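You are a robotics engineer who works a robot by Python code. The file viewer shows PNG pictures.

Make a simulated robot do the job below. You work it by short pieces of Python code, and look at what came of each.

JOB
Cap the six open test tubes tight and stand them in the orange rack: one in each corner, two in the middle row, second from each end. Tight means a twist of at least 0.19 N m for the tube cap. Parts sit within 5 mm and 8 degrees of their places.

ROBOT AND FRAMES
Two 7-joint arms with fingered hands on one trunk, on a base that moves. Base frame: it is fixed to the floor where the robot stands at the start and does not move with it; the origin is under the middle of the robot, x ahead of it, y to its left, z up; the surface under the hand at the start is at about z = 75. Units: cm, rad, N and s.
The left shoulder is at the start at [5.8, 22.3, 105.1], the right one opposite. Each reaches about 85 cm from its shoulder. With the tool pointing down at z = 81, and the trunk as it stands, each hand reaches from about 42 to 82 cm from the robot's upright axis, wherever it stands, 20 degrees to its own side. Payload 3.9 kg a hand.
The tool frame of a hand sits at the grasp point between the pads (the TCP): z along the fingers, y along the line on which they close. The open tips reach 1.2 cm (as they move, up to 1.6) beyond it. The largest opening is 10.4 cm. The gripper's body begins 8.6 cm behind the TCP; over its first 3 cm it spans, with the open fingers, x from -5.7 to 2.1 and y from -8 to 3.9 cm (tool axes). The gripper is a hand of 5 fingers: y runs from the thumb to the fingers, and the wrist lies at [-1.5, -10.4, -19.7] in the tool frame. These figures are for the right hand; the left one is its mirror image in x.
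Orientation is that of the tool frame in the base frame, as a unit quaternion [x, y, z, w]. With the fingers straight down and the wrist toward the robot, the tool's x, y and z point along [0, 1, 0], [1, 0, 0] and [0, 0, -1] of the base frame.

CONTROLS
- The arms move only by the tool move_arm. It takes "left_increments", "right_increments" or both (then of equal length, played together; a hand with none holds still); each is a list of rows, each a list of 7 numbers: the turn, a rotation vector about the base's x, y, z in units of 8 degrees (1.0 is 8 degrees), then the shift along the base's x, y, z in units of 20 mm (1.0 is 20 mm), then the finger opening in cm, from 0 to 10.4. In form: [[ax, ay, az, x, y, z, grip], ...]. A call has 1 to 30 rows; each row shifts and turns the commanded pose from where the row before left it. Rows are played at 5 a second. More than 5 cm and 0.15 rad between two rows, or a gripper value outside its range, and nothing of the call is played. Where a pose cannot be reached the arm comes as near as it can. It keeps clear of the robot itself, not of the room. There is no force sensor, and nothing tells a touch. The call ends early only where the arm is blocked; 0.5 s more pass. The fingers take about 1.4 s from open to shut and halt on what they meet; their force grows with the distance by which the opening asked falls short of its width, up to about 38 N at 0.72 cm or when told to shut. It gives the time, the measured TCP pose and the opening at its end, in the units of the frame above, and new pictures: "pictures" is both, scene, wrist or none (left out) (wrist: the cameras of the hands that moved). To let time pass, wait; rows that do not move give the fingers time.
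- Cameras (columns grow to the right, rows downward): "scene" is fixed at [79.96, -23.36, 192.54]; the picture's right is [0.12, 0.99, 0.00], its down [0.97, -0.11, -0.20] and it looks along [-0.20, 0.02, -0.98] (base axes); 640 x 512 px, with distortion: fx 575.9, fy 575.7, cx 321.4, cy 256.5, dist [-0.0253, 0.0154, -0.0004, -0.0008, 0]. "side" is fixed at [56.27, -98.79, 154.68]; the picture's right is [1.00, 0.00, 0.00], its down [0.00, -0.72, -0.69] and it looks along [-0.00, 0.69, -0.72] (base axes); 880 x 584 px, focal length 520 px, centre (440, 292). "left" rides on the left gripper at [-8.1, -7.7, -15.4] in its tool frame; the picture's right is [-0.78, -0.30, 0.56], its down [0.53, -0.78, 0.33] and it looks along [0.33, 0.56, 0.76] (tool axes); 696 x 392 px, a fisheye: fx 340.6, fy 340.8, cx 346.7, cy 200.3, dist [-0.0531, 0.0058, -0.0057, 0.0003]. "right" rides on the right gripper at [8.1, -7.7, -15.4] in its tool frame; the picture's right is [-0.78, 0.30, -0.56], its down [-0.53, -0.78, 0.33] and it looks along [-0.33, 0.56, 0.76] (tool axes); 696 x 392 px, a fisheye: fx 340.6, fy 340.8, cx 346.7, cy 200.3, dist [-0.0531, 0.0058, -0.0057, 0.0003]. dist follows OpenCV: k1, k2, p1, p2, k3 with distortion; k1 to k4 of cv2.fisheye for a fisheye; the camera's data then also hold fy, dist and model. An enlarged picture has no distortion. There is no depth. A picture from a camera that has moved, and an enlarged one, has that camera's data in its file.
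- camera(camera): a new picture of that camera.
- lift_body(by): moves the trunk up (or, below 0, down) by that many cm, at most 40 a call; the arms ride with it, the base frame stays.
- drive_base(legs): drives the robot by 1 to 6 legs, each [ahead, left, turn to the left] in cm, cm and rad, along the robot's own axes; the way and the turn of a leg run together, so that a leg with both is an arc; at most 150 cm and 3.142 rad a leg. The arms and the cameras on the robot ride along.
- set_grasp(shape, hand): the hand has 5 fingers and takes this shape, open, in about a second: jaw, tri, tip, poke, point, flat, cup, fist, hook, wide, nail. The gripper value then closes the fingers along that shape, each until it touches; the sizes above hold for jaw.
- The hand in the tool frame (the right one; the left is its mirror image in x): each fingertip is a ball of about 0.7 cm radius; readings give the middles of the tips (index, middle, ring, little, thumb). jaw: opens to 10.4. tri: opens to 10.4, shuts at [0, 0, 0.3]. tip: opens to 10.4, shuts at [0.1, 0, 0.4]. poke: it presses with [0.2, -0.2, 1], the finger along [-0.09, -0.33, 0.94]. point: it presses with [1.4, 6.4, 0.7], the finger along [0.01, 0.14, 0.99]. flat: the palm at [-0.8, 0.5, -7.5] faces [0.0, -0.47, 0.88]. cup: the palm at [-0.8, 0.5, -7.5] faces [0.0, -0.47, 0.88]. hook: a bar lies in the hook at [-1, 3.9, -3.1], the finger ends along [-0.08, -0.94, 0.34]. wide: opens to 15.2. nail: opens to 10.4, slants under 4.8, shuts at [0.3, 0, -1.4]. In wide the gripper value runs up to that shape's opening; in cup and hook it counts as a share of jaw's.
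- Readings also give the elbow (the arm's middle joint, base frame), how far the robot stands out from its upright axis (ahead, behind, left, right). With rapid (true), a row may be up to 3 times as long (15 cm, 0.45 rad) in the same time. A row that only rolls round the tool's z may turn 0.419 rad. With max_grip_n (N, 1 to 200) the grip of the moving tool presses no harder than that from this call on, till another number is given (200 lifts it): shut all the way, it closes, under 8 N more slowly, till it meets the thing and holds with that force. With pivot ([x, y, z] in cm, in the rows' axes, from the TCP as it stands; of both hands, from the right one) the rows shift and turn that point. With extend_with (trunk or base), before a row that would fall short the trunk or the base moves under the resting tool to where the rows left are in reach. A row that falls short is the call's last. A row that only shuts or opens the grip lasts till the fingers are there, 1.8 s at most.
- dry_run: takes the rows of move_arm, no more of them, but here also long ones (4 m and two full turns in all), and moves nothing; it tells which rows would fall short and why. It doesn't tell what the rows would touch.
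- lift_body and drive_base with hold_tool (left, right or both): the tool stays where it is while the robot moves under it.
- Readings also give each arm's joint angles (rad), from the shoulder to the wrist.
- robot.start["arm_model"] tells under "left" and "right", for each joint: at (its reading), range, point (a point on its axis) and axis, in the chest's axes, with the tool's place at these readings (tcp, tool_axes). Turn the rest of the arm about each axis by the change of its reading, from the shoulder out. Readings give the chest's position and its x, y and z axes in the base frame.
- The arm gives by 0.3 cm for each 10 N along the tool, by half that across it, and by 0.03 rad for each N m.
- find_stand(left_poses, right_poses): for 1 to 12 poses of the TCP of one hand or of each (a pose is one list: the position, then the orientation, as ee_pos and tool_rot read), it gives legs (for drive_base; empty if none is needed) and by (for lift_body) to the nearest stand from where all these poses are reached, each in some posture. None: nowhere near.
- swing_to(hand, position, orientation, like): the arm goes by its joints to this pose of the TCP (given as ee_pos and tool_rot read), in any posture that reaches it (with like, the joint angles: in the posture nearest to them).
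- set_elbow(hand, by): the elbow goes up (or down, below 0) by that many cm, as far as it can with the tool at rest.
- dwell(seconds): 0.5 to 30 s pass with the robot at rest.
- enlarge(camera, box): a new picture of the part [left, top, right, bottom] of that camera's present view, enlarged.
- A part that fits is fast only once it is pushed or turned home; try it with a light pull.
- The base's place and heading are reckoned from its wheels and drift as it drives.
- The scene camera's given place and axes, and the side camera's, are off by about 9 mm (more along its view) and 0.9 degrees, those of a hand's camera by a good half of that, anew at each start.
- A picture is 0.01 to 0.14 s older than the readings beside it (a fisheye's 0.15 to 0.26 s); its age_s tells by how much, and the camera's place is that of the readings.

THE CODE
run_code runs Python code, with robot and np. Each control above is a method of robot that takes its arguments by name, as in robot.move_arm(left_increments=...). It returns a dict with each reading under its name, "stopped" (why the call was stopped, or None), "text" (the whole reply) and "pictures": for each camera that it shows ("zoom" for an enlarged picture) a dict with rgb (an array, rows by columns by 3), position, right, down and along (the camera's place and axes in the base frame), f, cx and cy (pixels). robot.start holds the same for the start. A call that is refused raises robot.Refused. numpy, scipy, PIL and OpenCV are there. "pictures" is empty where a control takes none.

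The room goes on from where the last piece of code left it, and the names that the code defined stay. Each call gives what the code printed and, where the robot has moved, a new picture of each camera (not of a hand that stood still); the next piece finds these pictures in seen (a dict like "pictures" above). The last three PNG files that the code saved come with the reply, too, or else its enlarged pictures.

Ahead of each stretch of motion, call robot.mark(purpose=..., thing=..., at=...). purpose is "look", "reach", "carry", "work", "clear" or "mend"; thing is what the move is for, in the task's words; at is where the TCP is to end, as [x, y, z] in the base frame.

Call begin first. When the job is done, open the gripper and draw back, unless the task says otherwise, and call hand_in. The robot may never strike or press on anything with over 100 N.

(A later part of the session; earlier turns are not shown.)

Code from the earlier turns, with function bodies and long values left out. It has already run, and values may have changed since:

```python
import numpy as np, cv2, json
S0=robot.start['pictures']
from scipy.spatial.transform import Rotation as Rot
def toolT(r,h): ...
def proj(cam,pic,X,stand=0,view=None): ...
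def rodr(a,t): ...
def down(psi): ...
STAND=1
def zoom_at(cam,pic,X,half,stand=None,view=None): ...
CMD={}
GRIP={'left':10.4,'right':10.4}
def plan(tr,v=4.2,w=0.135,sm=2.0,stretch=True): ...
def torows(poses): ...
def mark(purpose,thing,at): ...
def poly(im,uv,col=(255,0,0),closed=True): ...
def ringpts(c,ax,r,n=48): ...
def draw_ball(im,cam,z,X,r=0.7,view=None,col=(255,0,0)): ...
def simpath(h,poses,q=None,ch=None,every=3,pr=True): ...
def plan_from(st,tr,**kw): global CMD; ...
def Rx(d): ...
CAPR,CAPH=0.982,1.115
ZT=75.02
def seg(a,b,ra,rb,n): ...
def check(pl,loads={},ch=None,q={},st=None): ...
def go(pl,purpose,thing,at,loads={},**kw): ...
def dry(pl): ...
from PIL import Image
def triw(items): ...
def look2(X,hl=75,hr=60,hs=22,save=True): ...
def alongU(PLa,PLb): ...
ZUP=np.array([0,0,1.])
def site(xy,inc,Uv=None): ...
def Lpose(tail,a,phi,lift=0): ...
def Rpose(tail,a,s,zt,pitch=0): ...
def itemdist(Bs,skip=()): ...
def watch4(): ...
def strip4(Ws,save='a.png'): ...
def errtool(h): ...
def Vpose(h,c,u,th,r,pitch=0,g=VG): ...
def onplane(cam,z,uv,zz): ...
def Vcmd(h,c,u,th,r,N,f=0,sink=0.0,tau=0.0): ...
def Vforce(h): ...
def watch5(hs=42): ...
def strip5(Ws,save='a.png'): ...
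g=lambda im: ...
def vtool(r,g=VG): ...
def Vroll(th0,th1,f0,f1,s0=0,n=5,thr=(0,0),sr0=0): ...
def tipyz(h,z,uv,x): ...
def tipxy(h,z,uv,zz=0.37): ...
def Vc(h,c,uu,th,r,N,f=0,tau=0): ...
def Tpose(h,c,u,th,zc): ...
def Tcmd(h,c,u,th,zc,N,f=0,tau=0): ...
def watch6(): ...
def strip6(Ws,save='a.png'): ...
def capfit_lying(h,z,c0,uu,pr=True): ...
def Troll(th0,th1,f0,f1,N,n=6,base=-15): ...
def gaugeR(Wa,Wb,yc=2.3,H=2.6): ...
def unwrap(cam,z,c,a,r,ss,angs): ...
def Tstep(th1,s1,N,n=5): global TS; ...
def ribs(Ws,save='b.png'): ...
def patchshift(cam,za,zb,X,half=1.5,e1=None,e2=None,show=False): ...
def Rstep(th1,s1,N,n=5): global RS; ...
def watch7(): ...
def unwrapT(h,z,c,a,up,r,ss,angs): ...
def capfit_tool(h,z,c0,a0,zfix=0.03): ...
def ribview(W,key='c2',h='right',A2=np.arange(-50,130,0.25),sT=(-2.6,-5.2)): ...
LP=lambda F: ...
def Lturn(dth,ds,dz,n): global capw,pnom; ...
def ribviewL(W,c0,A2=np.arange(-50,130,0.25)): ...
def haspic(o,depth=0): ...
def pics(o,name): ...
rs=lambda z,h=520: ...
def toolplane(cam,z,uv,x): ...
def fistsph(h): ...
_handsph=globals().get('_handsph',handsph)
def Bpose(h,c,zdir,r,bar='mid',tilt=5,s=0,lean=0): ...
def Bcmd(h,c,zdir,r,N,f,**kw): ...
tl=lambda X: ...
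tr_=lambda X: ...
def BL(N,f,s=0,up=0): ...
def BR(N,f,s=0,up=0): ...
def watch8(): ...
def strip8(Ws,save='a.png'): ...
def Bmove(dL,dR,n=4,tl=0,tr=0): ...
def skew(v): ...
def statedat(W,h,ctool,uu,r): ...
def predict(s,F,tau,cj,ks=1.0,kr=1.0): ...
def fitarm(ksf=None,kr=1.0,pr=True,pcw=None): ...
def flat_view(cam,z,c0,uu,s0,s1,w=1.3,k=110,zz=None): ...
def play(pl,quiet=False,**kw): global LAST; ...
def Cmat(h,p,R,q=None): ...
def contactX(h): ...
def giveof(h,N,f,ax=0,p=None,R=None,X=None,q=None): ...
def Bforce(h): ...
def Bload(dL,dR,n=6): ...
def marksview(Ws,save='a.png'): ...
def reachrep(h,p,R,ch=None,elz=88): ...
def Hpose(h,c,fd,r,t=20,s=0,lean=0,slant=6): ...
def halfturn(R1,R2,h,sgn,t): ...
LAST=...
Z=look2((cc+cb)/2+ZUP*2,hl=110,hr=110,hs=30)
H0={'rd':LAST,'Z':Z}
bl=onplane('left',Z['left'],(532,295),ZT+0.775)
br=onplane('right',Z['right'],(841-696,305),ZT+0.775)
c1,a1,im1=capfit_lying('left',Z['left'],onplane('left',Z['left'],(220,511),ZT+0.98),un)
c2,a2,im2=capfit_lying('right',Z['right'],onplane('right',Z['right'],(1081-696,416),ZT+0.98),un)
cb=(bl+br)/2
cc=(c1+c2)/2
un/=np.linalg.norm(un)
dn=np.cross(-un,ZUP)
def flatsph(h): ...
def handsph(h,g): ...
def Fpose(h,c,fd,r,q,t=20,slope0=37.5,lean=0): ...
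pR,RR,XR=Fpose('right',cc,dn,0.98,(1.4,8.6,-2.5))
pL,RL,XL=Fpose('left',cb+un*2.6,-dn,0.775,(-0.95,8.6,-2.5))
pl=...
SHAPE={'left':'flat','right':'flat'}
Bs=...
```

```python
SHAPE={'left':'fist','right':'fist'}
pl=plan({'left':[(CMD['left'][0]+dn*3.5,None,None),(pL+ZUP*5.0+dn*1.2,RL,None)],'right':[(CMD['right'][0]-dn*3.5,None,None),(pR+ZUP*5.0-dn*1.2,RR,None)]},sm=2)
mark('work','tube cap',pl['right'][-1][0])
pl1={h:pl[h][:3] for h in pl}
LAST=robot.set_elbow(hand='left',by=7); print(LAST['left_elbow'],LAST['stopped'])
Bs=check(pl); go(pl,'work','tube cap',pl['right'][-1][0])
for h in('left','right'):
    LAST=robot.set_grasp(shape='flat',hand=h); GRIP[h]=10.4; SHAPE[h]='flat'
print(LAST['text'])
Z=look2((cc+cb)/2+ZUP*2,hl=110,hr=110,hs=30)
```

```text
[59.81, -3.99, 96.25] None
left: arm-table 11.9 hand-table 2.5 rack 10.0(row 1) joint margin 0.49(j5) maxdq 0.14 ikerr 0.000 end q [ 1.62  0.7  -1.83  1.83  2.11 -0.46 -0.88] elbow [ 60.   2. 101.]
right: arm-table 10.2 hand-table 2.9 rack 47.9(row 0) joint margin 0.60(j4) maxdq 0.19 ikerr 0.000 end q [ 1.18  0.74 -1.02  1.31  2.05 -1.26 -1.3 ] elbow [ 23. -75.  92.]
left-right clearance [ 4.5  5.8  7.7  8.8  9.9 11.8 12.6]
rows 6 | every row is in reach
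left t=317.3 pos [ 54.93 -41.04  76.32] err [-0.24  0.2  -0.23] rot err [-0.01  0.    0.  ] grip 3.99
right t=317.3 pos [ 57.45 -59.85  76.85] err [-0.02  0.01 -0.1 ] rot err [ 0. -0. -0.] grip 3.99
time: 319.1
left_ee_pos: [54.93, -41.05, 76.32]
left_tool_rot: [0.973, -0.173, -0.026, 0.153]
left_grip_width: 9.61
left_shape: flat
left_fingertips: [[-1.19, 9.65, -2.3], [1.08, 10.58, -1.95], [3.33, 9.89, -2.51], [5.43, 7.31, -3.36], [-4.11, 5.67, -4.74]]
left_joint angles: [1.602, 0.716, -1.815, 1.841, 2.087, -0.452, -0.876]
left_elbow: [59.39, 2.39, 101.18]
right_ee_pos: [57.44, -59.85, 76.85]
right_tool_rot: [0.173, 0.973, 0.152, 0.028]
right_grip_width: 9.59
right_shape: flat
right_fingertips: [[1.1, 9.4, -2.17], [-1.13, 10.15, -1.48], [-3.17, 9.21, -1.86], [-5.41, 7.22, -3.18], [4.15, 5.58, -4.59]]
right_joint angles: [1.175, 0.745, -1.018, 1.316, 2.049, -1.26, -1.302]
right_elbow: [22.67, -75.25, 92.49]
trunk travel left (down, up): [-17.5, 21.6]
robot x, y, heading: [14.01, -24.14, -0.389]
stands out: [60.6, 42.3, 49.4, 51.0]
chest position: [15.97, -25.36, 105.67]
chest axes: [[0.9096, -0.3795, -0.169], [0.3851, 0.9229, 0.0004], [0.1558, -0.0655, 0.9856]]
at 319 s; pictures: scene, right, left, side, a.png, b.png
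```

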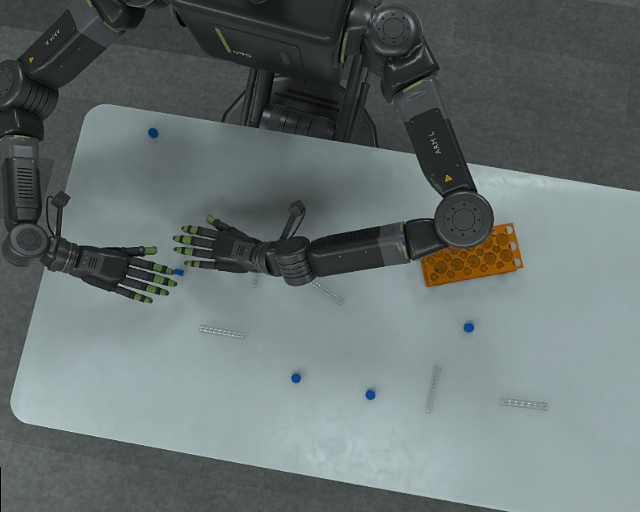

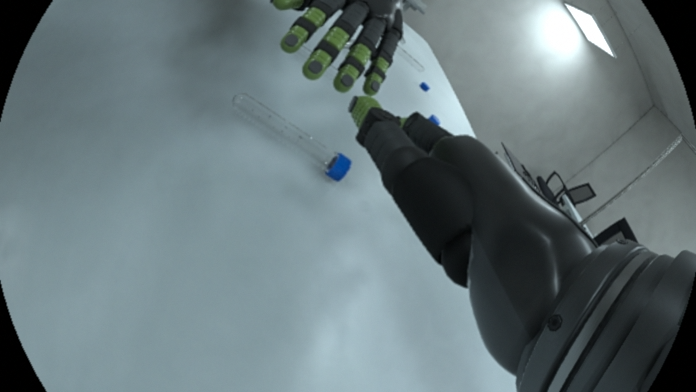

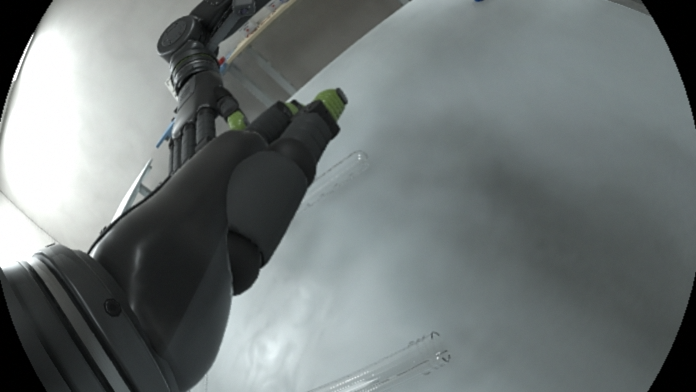

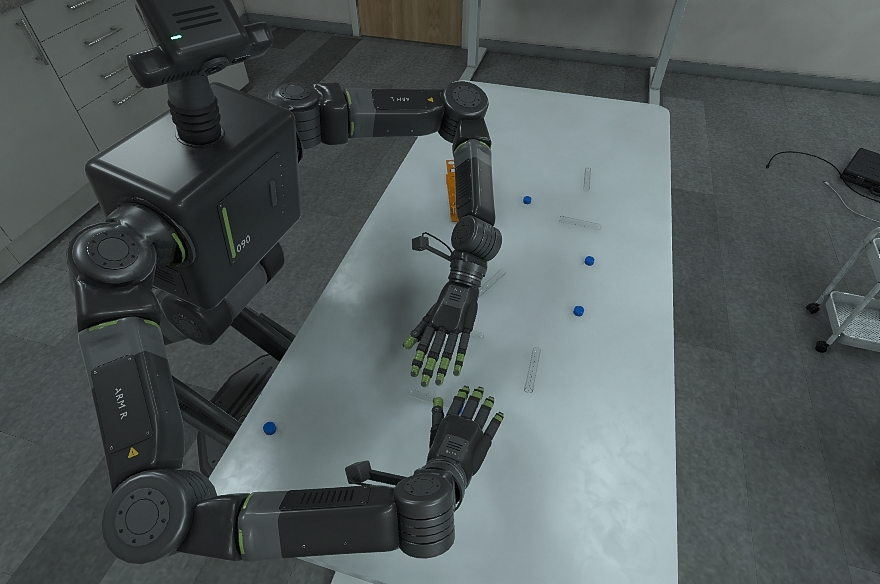

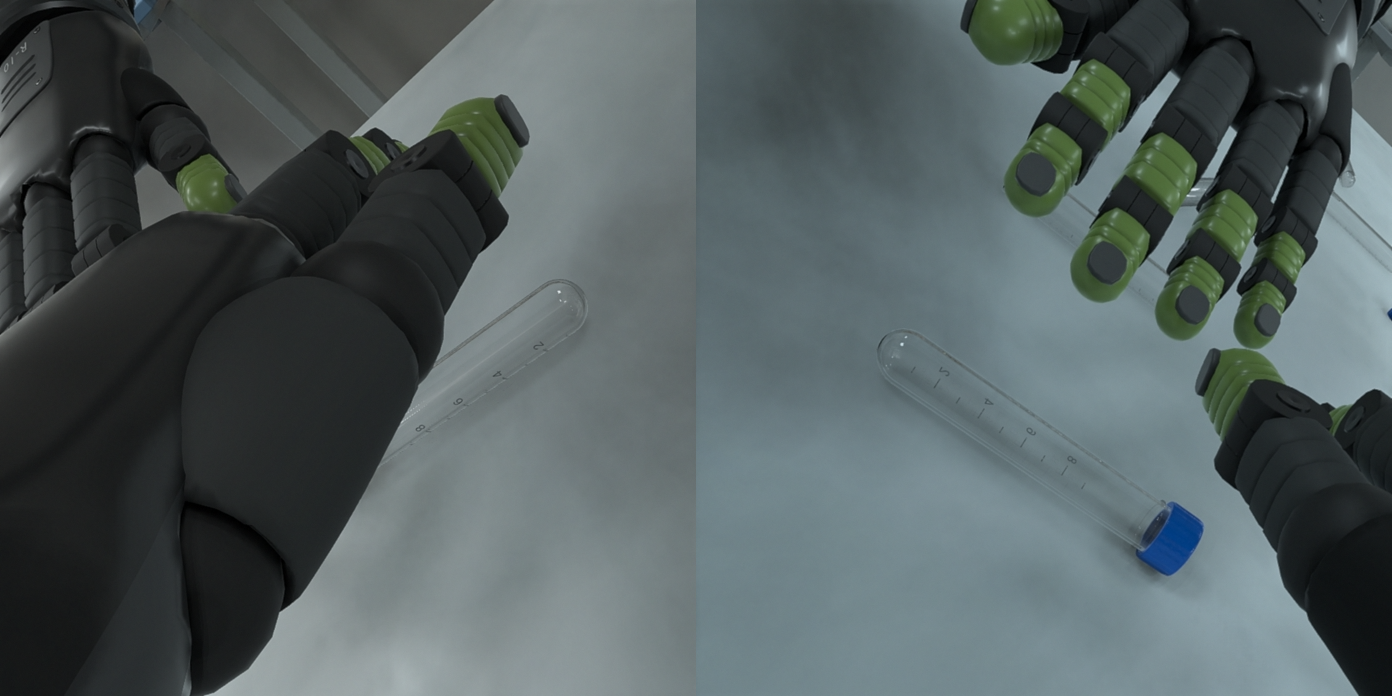

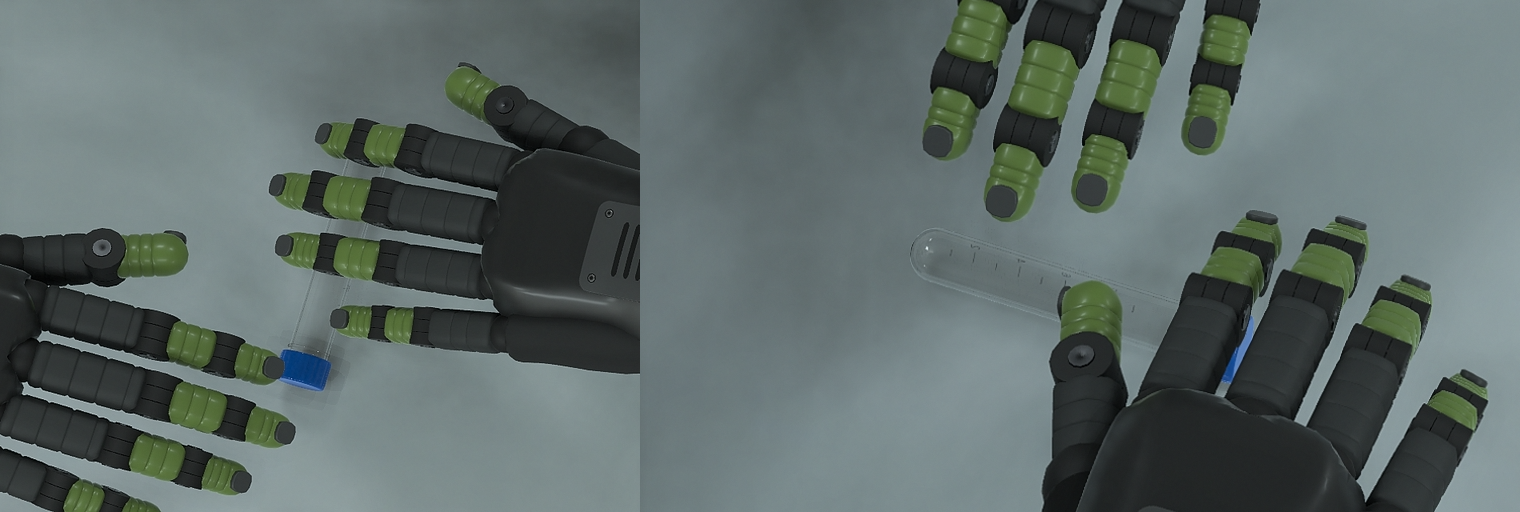

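```python
rd=robot.camera(camera='side'); print([k for k in rd if k!='pictures'])
print(rd.get('left_fingertips'),rd.get('right_fingertips'))
br2=onplane('right',Z['right'],(904-696,355),ZT+0.775); bl2=onplane('left',Z['left'],(558,308),ZT+0.775); bs2=onplane('side',Z['side'],(936-640,254+36),ZT+0.775); print(br2,bl2,bs2)
c2,a2,im2=capfit_lying('right',Z['right'],onplane('right',Z['right'],(1171-696,539),ZT+0.98),un)
c3,a3,im3=capfit_lying('scene',Z['scene'],onplane('scene',Z['scene'],(304,369),ZT+0.98),un)
ims=[]
for cam in('scene','side'):
    im=g(Z[cam]['rgb']).copy()
    for h in('left','right'):
        p_,R_=toolT(LAST,h)
        T_=np.array(LAST['left_fingertips'])*([1,1,1] if h=='left' else [-1,1,1])
        for t in T_: draw_ball(im,cam,Z[cam],p_+R_@t,0.7)
    for e in(-0.55,0.55): poly(im,proj(cam,Z[cam],ringpts(cc+un*e,un,CAPR),STAND),(255,255,0))
    draw_ball(im,cam,Z[cam],cb,0.775,None,(255,255,0)); ims.append(im[:512] if cam=='scene' else im[36:548])
Image.fromarray(np.hstack(ims)).save('a.png')
```

```text
['stopped', 'text', 'taken']
None None
[ 50.76 -48.32  75.8 ] [ 50.5  -48.62  75.8 ] [ 50.6 -48.6  75.8]
right cap [ 59.14 -51.45  75.99] dir -20.5 cost 2.3
scene cap [ 58.79 -51.64  75.99] dir -20.1 cost 1.5
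at 319 s; pictures: a.png
```

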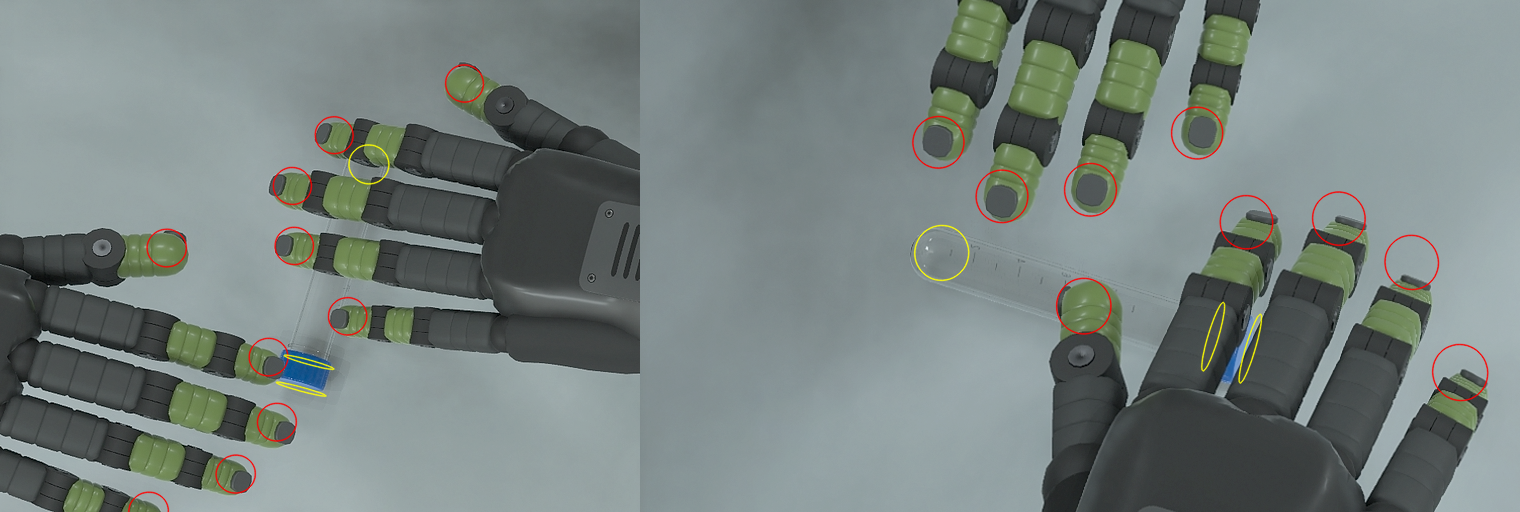

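```python
def sn(q): q=np.atleast_2d(q); return np.c_[q[:,0],q[:,1]*0.793+q[:,2]*0.609,-q[:,1]*0.609+q[:,2]*0.793]
pts={'left':[('idx tip',(334,137),(944,133)),('idx DIP',(361,141),(964,76)),('idx PIP',(414,149),None),('mid tip',(291,187),(1009,194)),('mid DIP',(318,192),(1028,135)),('mid PIP',(379,201),(1060,28)),('ring tip',(296,247),(1096,186)),('ring DIP',(322,251),(1112,126)),('ring PIP',(386,260),(1143,24))],
'right':[('idx tip',(266,366),(1257,234)),('idx DIP',(226,355),(1243,256)),('idx PIP',(155,335),(1216,299)),('mid tip',(277,430),(1343,238)),('mid DIP',(237,418),(1334,253)),('mid PIP',(160,397),(1303,298))]}
for h in pts:
    p_,R_=toolT(LAST,h)
    for nm,a_,b_ in pts[h]:
        if b_ is None: continue
        import io,contextlib
        with contextlib.redirect_stdout(io.StringIO()): X=triw([('scene',Z['scene'],a_),('side',Z['side'],(b_[0]-640,b_[1]+36))])
        q=R_.T@(X-p_); print(h,nm,q,sn(q)[0],'z %.2f'%X[2])
print(sn(np.array(LAST['left_fingertips']))); print(sn(np.array(LAST['right_fingertips'])))
```

```text
left idx tip [-1.05  9.62 -2.64] [-1.05  6.02 -7.95] z 81.78
left idx DIP [-0.97  8.67 -3.97] [-0.97  4.45 -8.43] z 82.75
left mid tip [ 1.23 10.59 -2.1 ] [ 1.23  7.12 -8.11] z 81.57
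left mid DIP [ 1.3   9.62 -3.45] [ 1.3   5.53 -8.59] z 82.55
left mid PIP [ 1.25  7.48 -5.59] [ 1.25  2.53 -8.98] z 83.93
left ring tip [ 3.42  9.79 -2.6 ] [ 3.42  6.18 -8.02] z 81.80
left ring DIP [ 3.43  8.88 -4.  ] [ 3.43  4.61 -8.58] z 82.86
left ring PIP [ 3.34  6.65 -5.89] [ 3.34  1.68 -8.72] z 83.97
right idx tip [ 0.85  9.49 -2.02] [ 0.85  6.3  -7.38] z 81.67
right idx DIP [ 0.82  8.51 -3.25] [ 0.82  4.77 -7.76] z 82.54
right idx PIP [ 0.79  6.75 -5.31] [ 0.79  2.12 -8.33] z 83.97
right mid tip [-1.3  10.27 -1.3 ] [-1.3   7.35 -7.28] z 81.22
right mid DIP [-1.35  9.44 -2.76] [-1.35  5.8  -7.94] z 82.36
right mid PIP [-1.31  7.53 -5.  ] [-1.31  2.92 -8.55] z 83.92
[[-1.19  6.25 -7.7 ]
 [ 1.08  7.2  -7.99]
 [ 3.33  6.31 -8.01]
 [ 5.43  3.75 -7.12]
 [-4.11  1.61 -7.21]]
[[ 1.1   6.13 -7.45]
 [-1.13  7.15 -7.35]
 [-3.17  6.17 -7.08]
 [-5.41  3.79 -6.92]
 [ 4.15  1.63 -7.04]]
at 319 s; pictures: none, as the robot has not moved
```

```python
cb=np.array([50.55,-48.58,ZT+0.775]); cc=np.array([58.82,-51.62,ZT+0.98]); un=(cc-cb)*[1,1,0]; un/=np.linalg.norm(un); dn=np.cross(-un,ZUP)
def flatsph(h):
    S=[]
    for mcp,dip,tip in(((1.0,2.6,-8.1),(1.1,8.65,-3.55),(1.15,9.55,-2.25)),((-1.0,3.2,-7.6),(-1.1,9.5,-3.1),(-1.1,10.4,-1.7)),((-3.0,2.7,-8.0),(-3.2,8.7,-3.6),(-3.25,9.55,-2.2)),((-4.9,1.7,-8.6),(-5.35,6.5,-4.4),(-5.4,7.3,-3.3))):
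        S+=seg(mcp,dip,0.92,0.75,6)+[np.array((*tip,0.7))]
    S+=seg((4.1,5.6,-4.65),(3.8,1,-7.5),.75,1.2,5)+seg((3.8,1,-7.5),(1,-3.7,-10),1.4,1.6,4)
    S+=seg((0.1,1.8,-9.2),(0,-6,-15),2.0,2.3,5)+seg((-3.8,1.0,-9.8),(-3,-6,-15),2.0,2.3,5)+seg((-1.5,-6,-14),(-1.5,-10.4,-19.7),3.8,5.6,3)
    S+=[np.array((8.6,-8.6,-16.6,2.8))]+seg((8,-9,-17),(1,-7,-15),1.4,1.4,4)
    S=np.array(S,float)
    if h=='left': S[:,0]*=-1
    return S
def Fpose(h,c,fd,r,tip,back,tilt,slope,lean=0):
    """flat hand; the pad 'back' cm behind the tip centre touches the cylinder (axis point c)"""
    psi=np.degrees(np.arctan2(fd[1],fd[0])); sg=1 if h=='right' else -1; s=np.radians(slope); d_=np.array([0,np.cos(s),np.sin(s)]); n_=np.array([0,-np.sin(s),np.cos(s)])
    R=down(psi)@Rx(-tilt); R=rodr(fd,np.radians(lean*sg))@R; t=np.radians(slope-tilt); X=c+(ZUP*np.cos(t)+fd*np.sin(t))*r
    return X-R@(np.array(tip)-back*d_+0.7*n_),R,X
FD={'left':-dn,'right':dn}; EV={h:CMD[h][0]-toolT(LAST,h)[0] for h in CMD}; print(EV)
FP={'left':Fpose('left',cb+un*0.35,-dn,0.775,LAST['left_fingertips'][0],0.4,20,54.5,lean=-2),'right':Fpose('right',cc-[0.25,0.1,0],dn,0.98,LAST['right_fingertips'][0],0.3,24,52)}
for h in FP: print(h,FP[h][0],'tips z',[(FP[h][0]+FP[h][1]@np.array(t))[2].round(2) for t in LAST[h+'_fingertips']])
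pl=plan({h:[(FP[h][0]+EV[h]+ZUP*0.55-FD[h]*0.0,FP[h][1],None)] for h in FP},v=2.0,sm=1.5); Bs=check(pl); itemdist(Bs)
```

```text
{'left': array([ 0.24, -0.19,  0.23]), 'right': array([ 0.03, -0.01,  0.1 ])}
left [ 54.62 -42.49  71.37] tips z [np.float64(76.78), np.float64(76.85), np.float64(77.22), np.float64(77.21), np.float64(77.61)]
right [ 57.31 -58.34  71.54] tips z [np.float64(77.34), np.float64(77.02), np.float64(76.98), np.float64(77.38), np.float64(78.0)]
left: arm-table 7.6 hand-table 1.6 rack 10.6(row 4) joint margin 0.69(j4) maxdq 0.05 ikerr 0.000 end q [ 1.46  0.66 -1.78  1.75  2.09 -0.4  -1.01] elbow [59.  1. 97.]
right: arm-table 6.4 hand-table 2.2 rack 48.6(row 4) joint margin 0.74(j5) maxdq 0.06 ikerr 0.000 end q [ 1.05  0.7  -0.98  1.23  2.12 -1.22 -1.47] elbow [ 23. -74.  89.]
left-right clearance [1.6 1.4 0.7 0.2 0. ]
left to loose parts 2.4 (row 4)
right to loose parts 7.5 (row 4)
at 319 s; pictures: none, as the robot has not moved
```

```python
a_=Bs['left'][-1][0]; b_=Bs['right'][-1][0]; D_=np.linalg.norm(a_[:,None,:3]-b_[None,:,:3],axis=2)-a_[:,None,3]-b_[None,:,3]
for k in np.argsort(D_.ravel())[:5]:
    i,j=np.unravel_index(k,D_.shape); f_=lambda X:np.array([(X-cb)@un,(X-cb)@dn,X[2]-ZT]).round(2); print(D_[i,j].round(2),i,j,f_(a_[i,:3]),f_(b_[j,:3]))
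```

```text
0.03 27 6 [7.21 1.29 2.91] [8.6  0.98 3.1 ]
0.68 26 6 [7.13 2.42 3.67] [8.6  0.98 3.1 ]
0.97 27 5 [7.21 1.29 2.91] [ 8.65 -0.37  3.92]
1.26 20 28 [ 5.07 -1.2   2.57] [ 5.65 -3.6   3.69]
1.68 26 5 [7.13 2.42 3.67] [ 8.65 -0.37  3.92]
at 319 s; pictures: none, as the robot has not moved
```

```python
FP['left']=Fpose('left',cb+un*0.2,-dn,0.775,LAST['left_fingertips'][0],0.4,20,54.5,lean=-2)
pl=plan({h:[(FP[h][0]+EV[h]+ZUP*0.55,FP[h][1],None)] for h in FP},v=2.0,sm=1.5)
go(pl,'work','tube cap',pl['right'][-1][0])
def watch9():
    o={'rd':LAST,'cmd':dict(CMD),'R':robot.camera(camera='right')['pictures']['right'],'L':robot.camera(camera='left')['pictures']['left']}
    m=(cb+cc)/2; o['r']=zoom_at('right',o['R'],m,80); o['l']=zoom_at('left',o['L'],cb+un*1.5,50); o['side']=zoom_at('side',S0['side'],m+ZUP,26); o['scene']=zoom_at('scene',S0['scene'],m+ZUP,30)
    print(sn(np.array(LAST['left_fingertips'])).round(2).tolist()); print(sn(np.array(LAST['right_fingertips'])).round(2).tolist()); return o
def show9(W):
    Image.fromarray(np.hstack([g(W['r']['rgb']),g(W['l']['rgb'])])).save('a.png'); Image.fromarray(np.hstack([g(W['scene']['rgb']),g(W['side']['rgb'][36:548])])).save('b.png')
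F0=watch9(); show9(F0)
```

```text
rows 4 | every row is in reach
left t=320.4 pos [ 54.52 -42.43  71.96] err [-0.2   0.2  -0.19] rot err [ 0. -0.  0.] grip 0.00
right t=320.4 pos [ 57.56 -58.54  72.02] err [ 0.22 -0.19 -0.16] rot err [ 0.  0. -0.] grip 0.01
[[-1.02, 6.2, -7.33], [1.08, 7.2, -7.99], [3.32, 6.33, -7.63], [5.43, 3.75, -7.12], [-4.11, 1.61, -7.21]]
[[1.23, 6.16, -7.88], [-1.16, 7.23, -8.01], [-3.26, 6.18, -7.8], [-5.47, 3.77, -7.46], [4.1, 1.71, -7.23]]
at 320 s; pictures: scene, right, left, side, a.png, b.png
```

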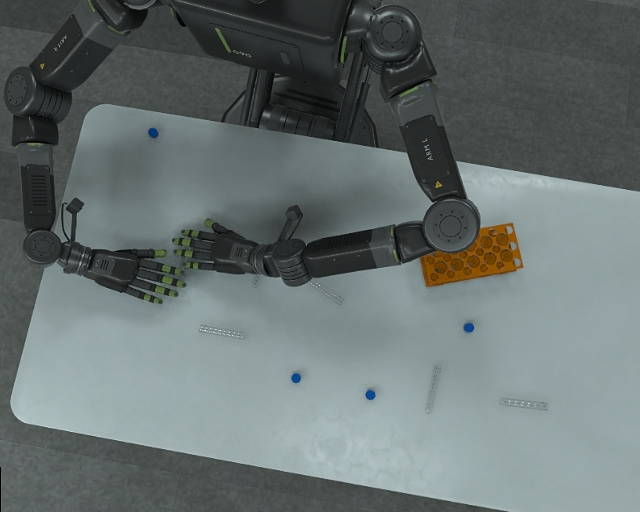

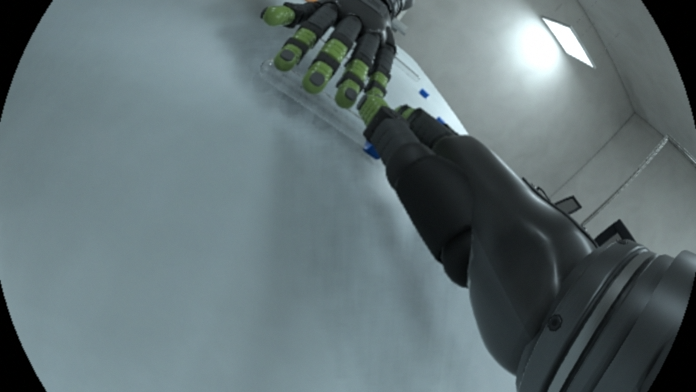

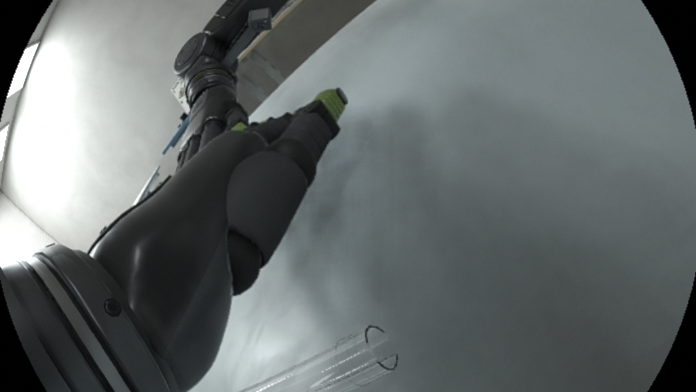

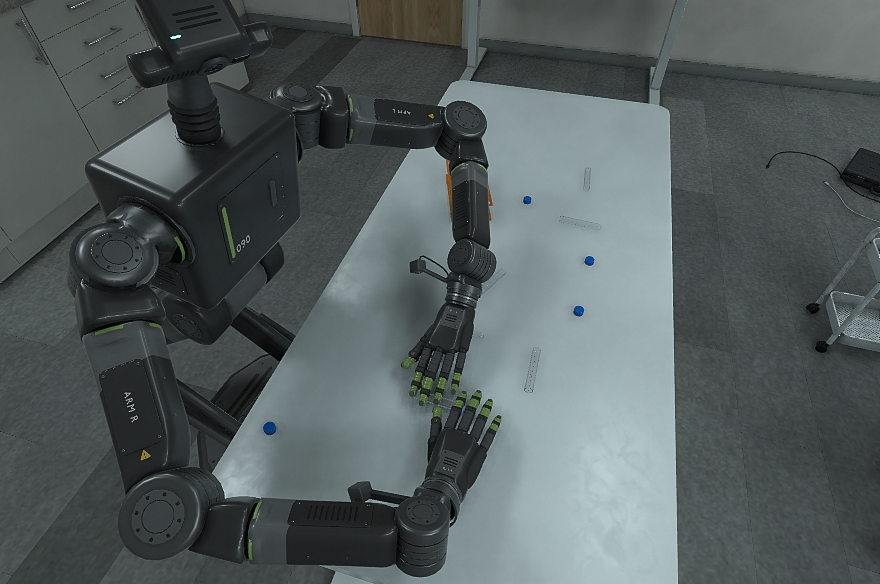

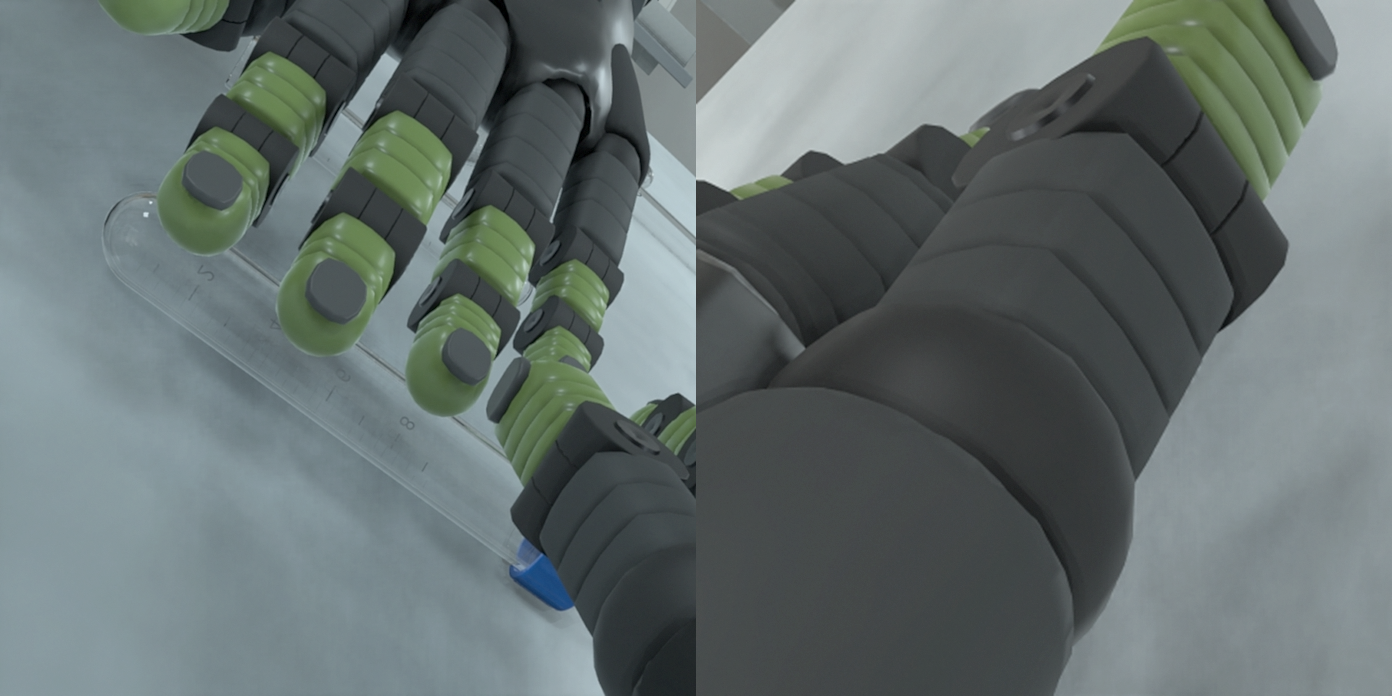

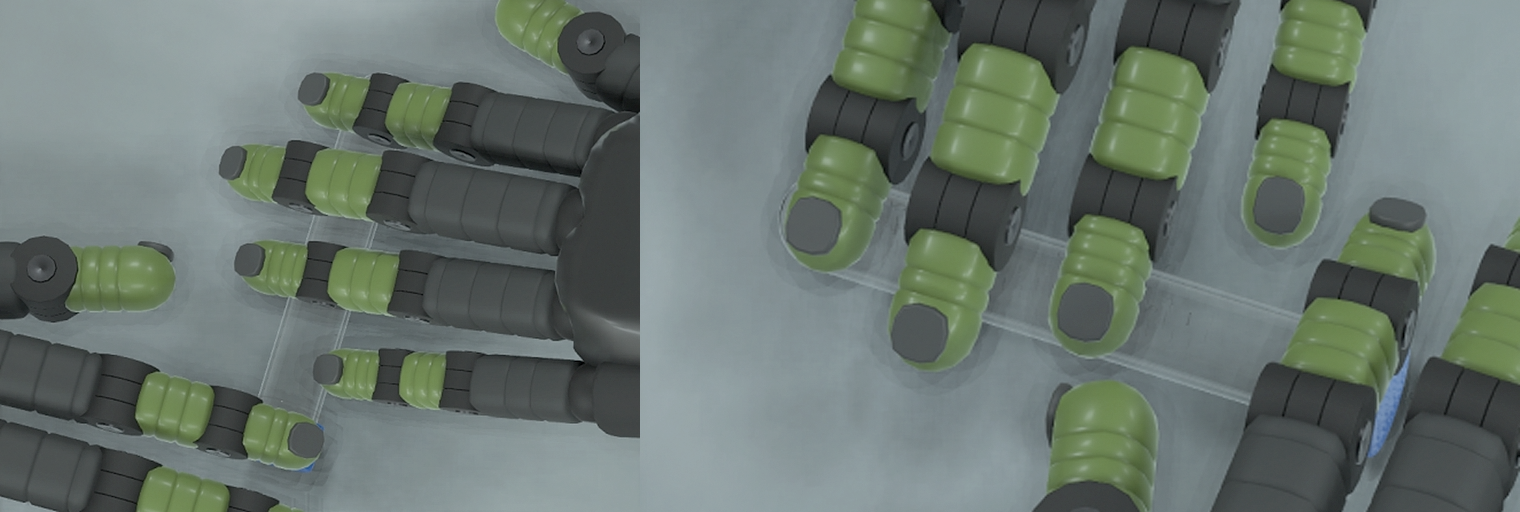

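```python
EV={h:CMD[h][0]-toolT(LAST,h)[0] for h in CMD}; ER={h:Rot.from_matrix(CMD[h][1]@toolT(LAST,h)[1].T).as_rotvec() for h in CMD}; print(EV,ER)
FP={'left':Fpose('left',cb+un*0.2,-dn,0.775,(-1.15,9.71,-2.38),0.35,20,52,lean=-2),'right':Fpose('right',cc-[0.2,0.05,0],dn,0.98,(1.2,9.7,-2.51),0.3,23,49)}
FX={'left':FP['left'][2]+un*1.8,'right':FP['right'][2]}; CF={'left':0.009,'right':0.018}
def Fgive(h,N,f,ax=0,pR=None):
    p,R=FP[h][:2] if pR is None else pR; F=ZUP*N-FD[h]*f+un*ax; return Cmat(h,p,R)@np.r_[F,np.cross(FX[h]-p,F)]
def Fcmd(h,N,f,adv=0,up=0):
    p,R,X=FP[h]; t=np.radians(25); n=ZUP*np.cos(t)+FD[h]*np.sin(t); gv=Fgive(h,N,f)
    return p+EV[h]-gv[:3]-n*CF[h]*N+(FD[h]*(1+np.cos(t))-ZUP*np.sin(t))*adv+ZUP*up,Rot.from_rotvec(-gv[3:]).as_matrix()@R,10.4
def Fforce(h,W=None):
    rd,cmd=(LAST,CMD) if W is None else (W['rd'],W['cmd']); p,R=toolT(rd,h); y=np.r_[p-cmd[h][0]+EV[h],Rot.from_matrix(R@cmd[h][1].T).as_rotvec()+ER[h]*0.5]; w=np.r_[[1/0.12]*3,[1/0.005]*3]
    A_=np.stack([Fgive(h,*e,pR=(p,R)) for e in np.eye(3)],1); x=np.linalg.lstsq(A_*w[:,None],y*w,rcond=None)[0]
    return '%s N %.0f push %.0f axial %.0f | give %s %s resid %s | real-plan %s %s'%(h,*x,y[:3].round(2),(y[3:]*1000).round(0),((A_@x-y)*w).round(1),(p-FP[h][0]).round(2),(Rot.from_matrix(R@FP[h][1].T).as_rotvec()*1000).round(0))
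for h in FP: print(h,Fgive(h,30,0).round(3),Fgive(h,0,10).round(3))
def play(pl,quiet=False,**kw):
    global LAST
    n=len(next(iter(pl.values())))-1; nc=int(np.ceil(n/30)); cuts=[int(round(x)) for x in np.linspace(0,n,nc+1)]
    for a,b in zip(cuts[:-1],cuts[1:]):
        r=robot.move_arm(**{h+'_increments':torows(ps[a:b+1]) for h,ps in pl.items()},**kw); LAST=r
        for h,ps in pl.items(): CMD[h]=ps[b][:2]; GRIP[h]=ps[b][2]
        bad=r['stopped'] is not None
        for h in pl:
            p,R=toolT(r,h); e=p-CMD[h][0]; er=Rot.from_matrix(R@CMD[h][1].T).as_rotvec(); fist=SHAPE[h] in('fist','flat')
            if not quiet or bad: print('%s t=%.1f pos %s err %s rot err %s grip %.2f'%(h,r['time'],p,e,er,r[h+'_grip_width']))
            if np.linalg.norm(e)>(4.0 if fist else 1.0) or np.linalg.norm(er)>(0.2 if fist else 0.06): bad=True
        if bad: print(r['text']); raise RuntimeError('move fell short or stopped')
    return r
pl=plan({'left':[Fcmd('left',0,0)+(2,),Fcmd('left',27,3)+(5,)],'right':[Fcmd('right',0,0)+(2,),Fcmd('right',22,3)+(5,)]},sm=1.0); Bs=check(pl); print(dry(pl)['text'][:200])
```

```text
{'left': array([ 0.2 , -0.2 ,  0.19]), 'right': array([-0.22,  0.19,  0.16])} {'left': array([-0.,  0., -0.]), 'right': array([-0., -0.,  0.])}
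left [ 0.42 -0.49  1.85 -0.09  0.01  0.01] [ 0.27  0.38 -0.05 -0.01  0.    0.01]
right [ 0.64  0.07  2.13  0.08 -0.03 -0.  ] [-0.16 -0.58 -0.01  0.01 -0.   -0.  ]
left: arm-table 6.4 hand-table -1.6 rack 10.3(row 3) joint margin 0.69(j3) maxdq 0.02 ikerr 0.000 end q [ 1.51  0.62 -1.88  1.73  2.03 -0.38 -0.92] elbow [60. -0. 98.]
right: arm-table 5.2 hand-table -1.2 rack 48.2(row 8) joint margin 0.73(j5) maxdq 0.01 ikerr 0.000 end q [ 1.05  0.7  -1.04  1.24  2.06 -1.18 -1.45] elbow [ 23. -74.  89.]
left-right clearance [0.2 0.2 0.1 0.1 0.1 0.1 0.1 0.1 0.1]
rows 8 | every row is in reach
every row is in reach
left fingertips at the last pose, as now bent (base frame): [[50.0, -49.4, 73.9], [51.6, -51.3, 74.1], [54.0, -51.2, 74.2], [56.9, -49.5, 74.6], [48.7, -44.4, 75.4]]
right finger
at 320 s; pictures: scene, side
```

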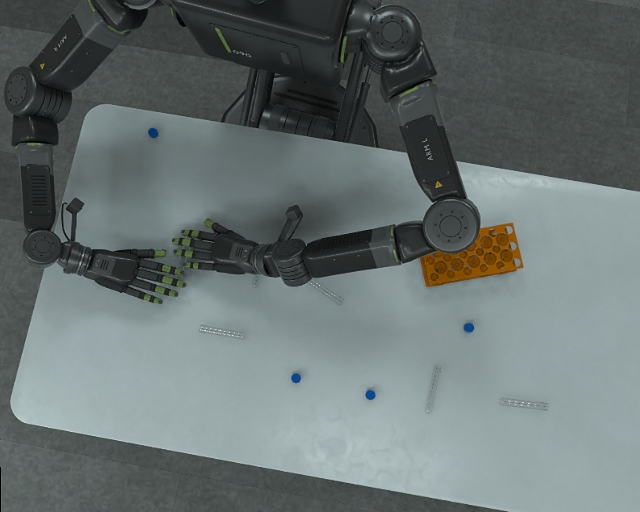

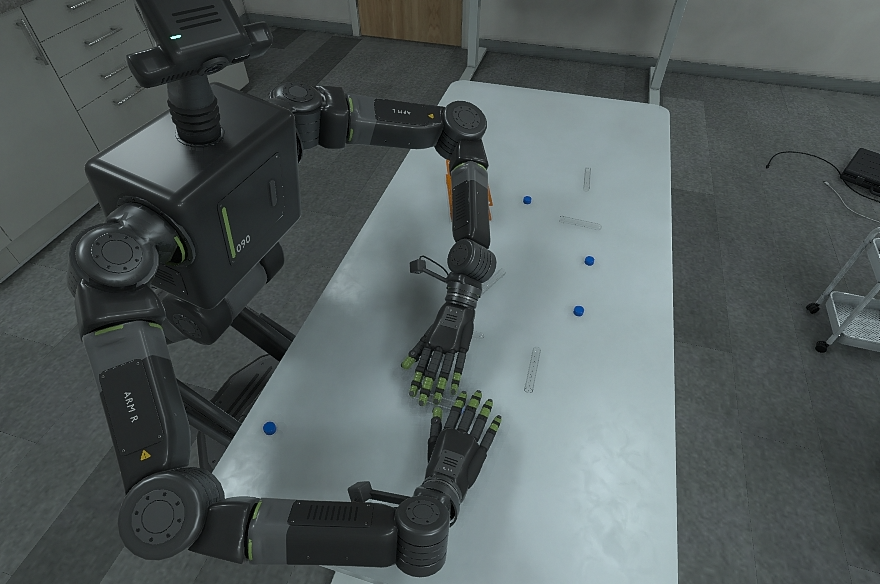

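```python
mark('work','tube cap',pl['right'][-1][0]); play(pl)
F1=watch9(); show9(F1)
for h in FP: print(Fforce(h))
```

```text
left t=322.6 pos [ 54.36 -42.2   70.45] err [ 0.1  -0.11  0.79] rot err [-0.05  0.01  0.01] grip 0.00
right t=322.6 pos [ 56.85 -58.54  70.05] err [ 0.2  -0.09  0.52] rot err [ 0.03 -0.01 -0.  ] grip 0.01
[[-1.28, 6.09, -8.43], [1.11, 7.29, -8.41], [3.3, 6.26, -8.51], [5.47, 3.86, -7.09], [-4.11, 1.61, -7.21]]
[[1.2, 6.07, -9.0], [-1.2, 7.21, -8.1], [-3.26, 6.18, -7.8], [-5.47, 3.77, -7.46], [4.1, 1.71, -7.23]]
left N 16 push 0 axial 2 | give [ 0.3  -0.31  0.98] [-47.   8.   9.] resid [ 0.3  0.2  0.3  0.2 -0.3 -0.1] | real-plan [-0.12  0.12 -0.9 ] [34. -3.  3.]
right N 10 push 1 axial -1 | give [-0.02  0.1   0.69] [ 30. -10.  -2.] resid [ 1.7 -0.8 -0.2 -0.7 -0.7  0.7] | real-plan [-0.5   0.06 -1.23] [-31.  16.  -3.]
at 323 s; pictures: scene, right, left, side, a.png, b.png
```

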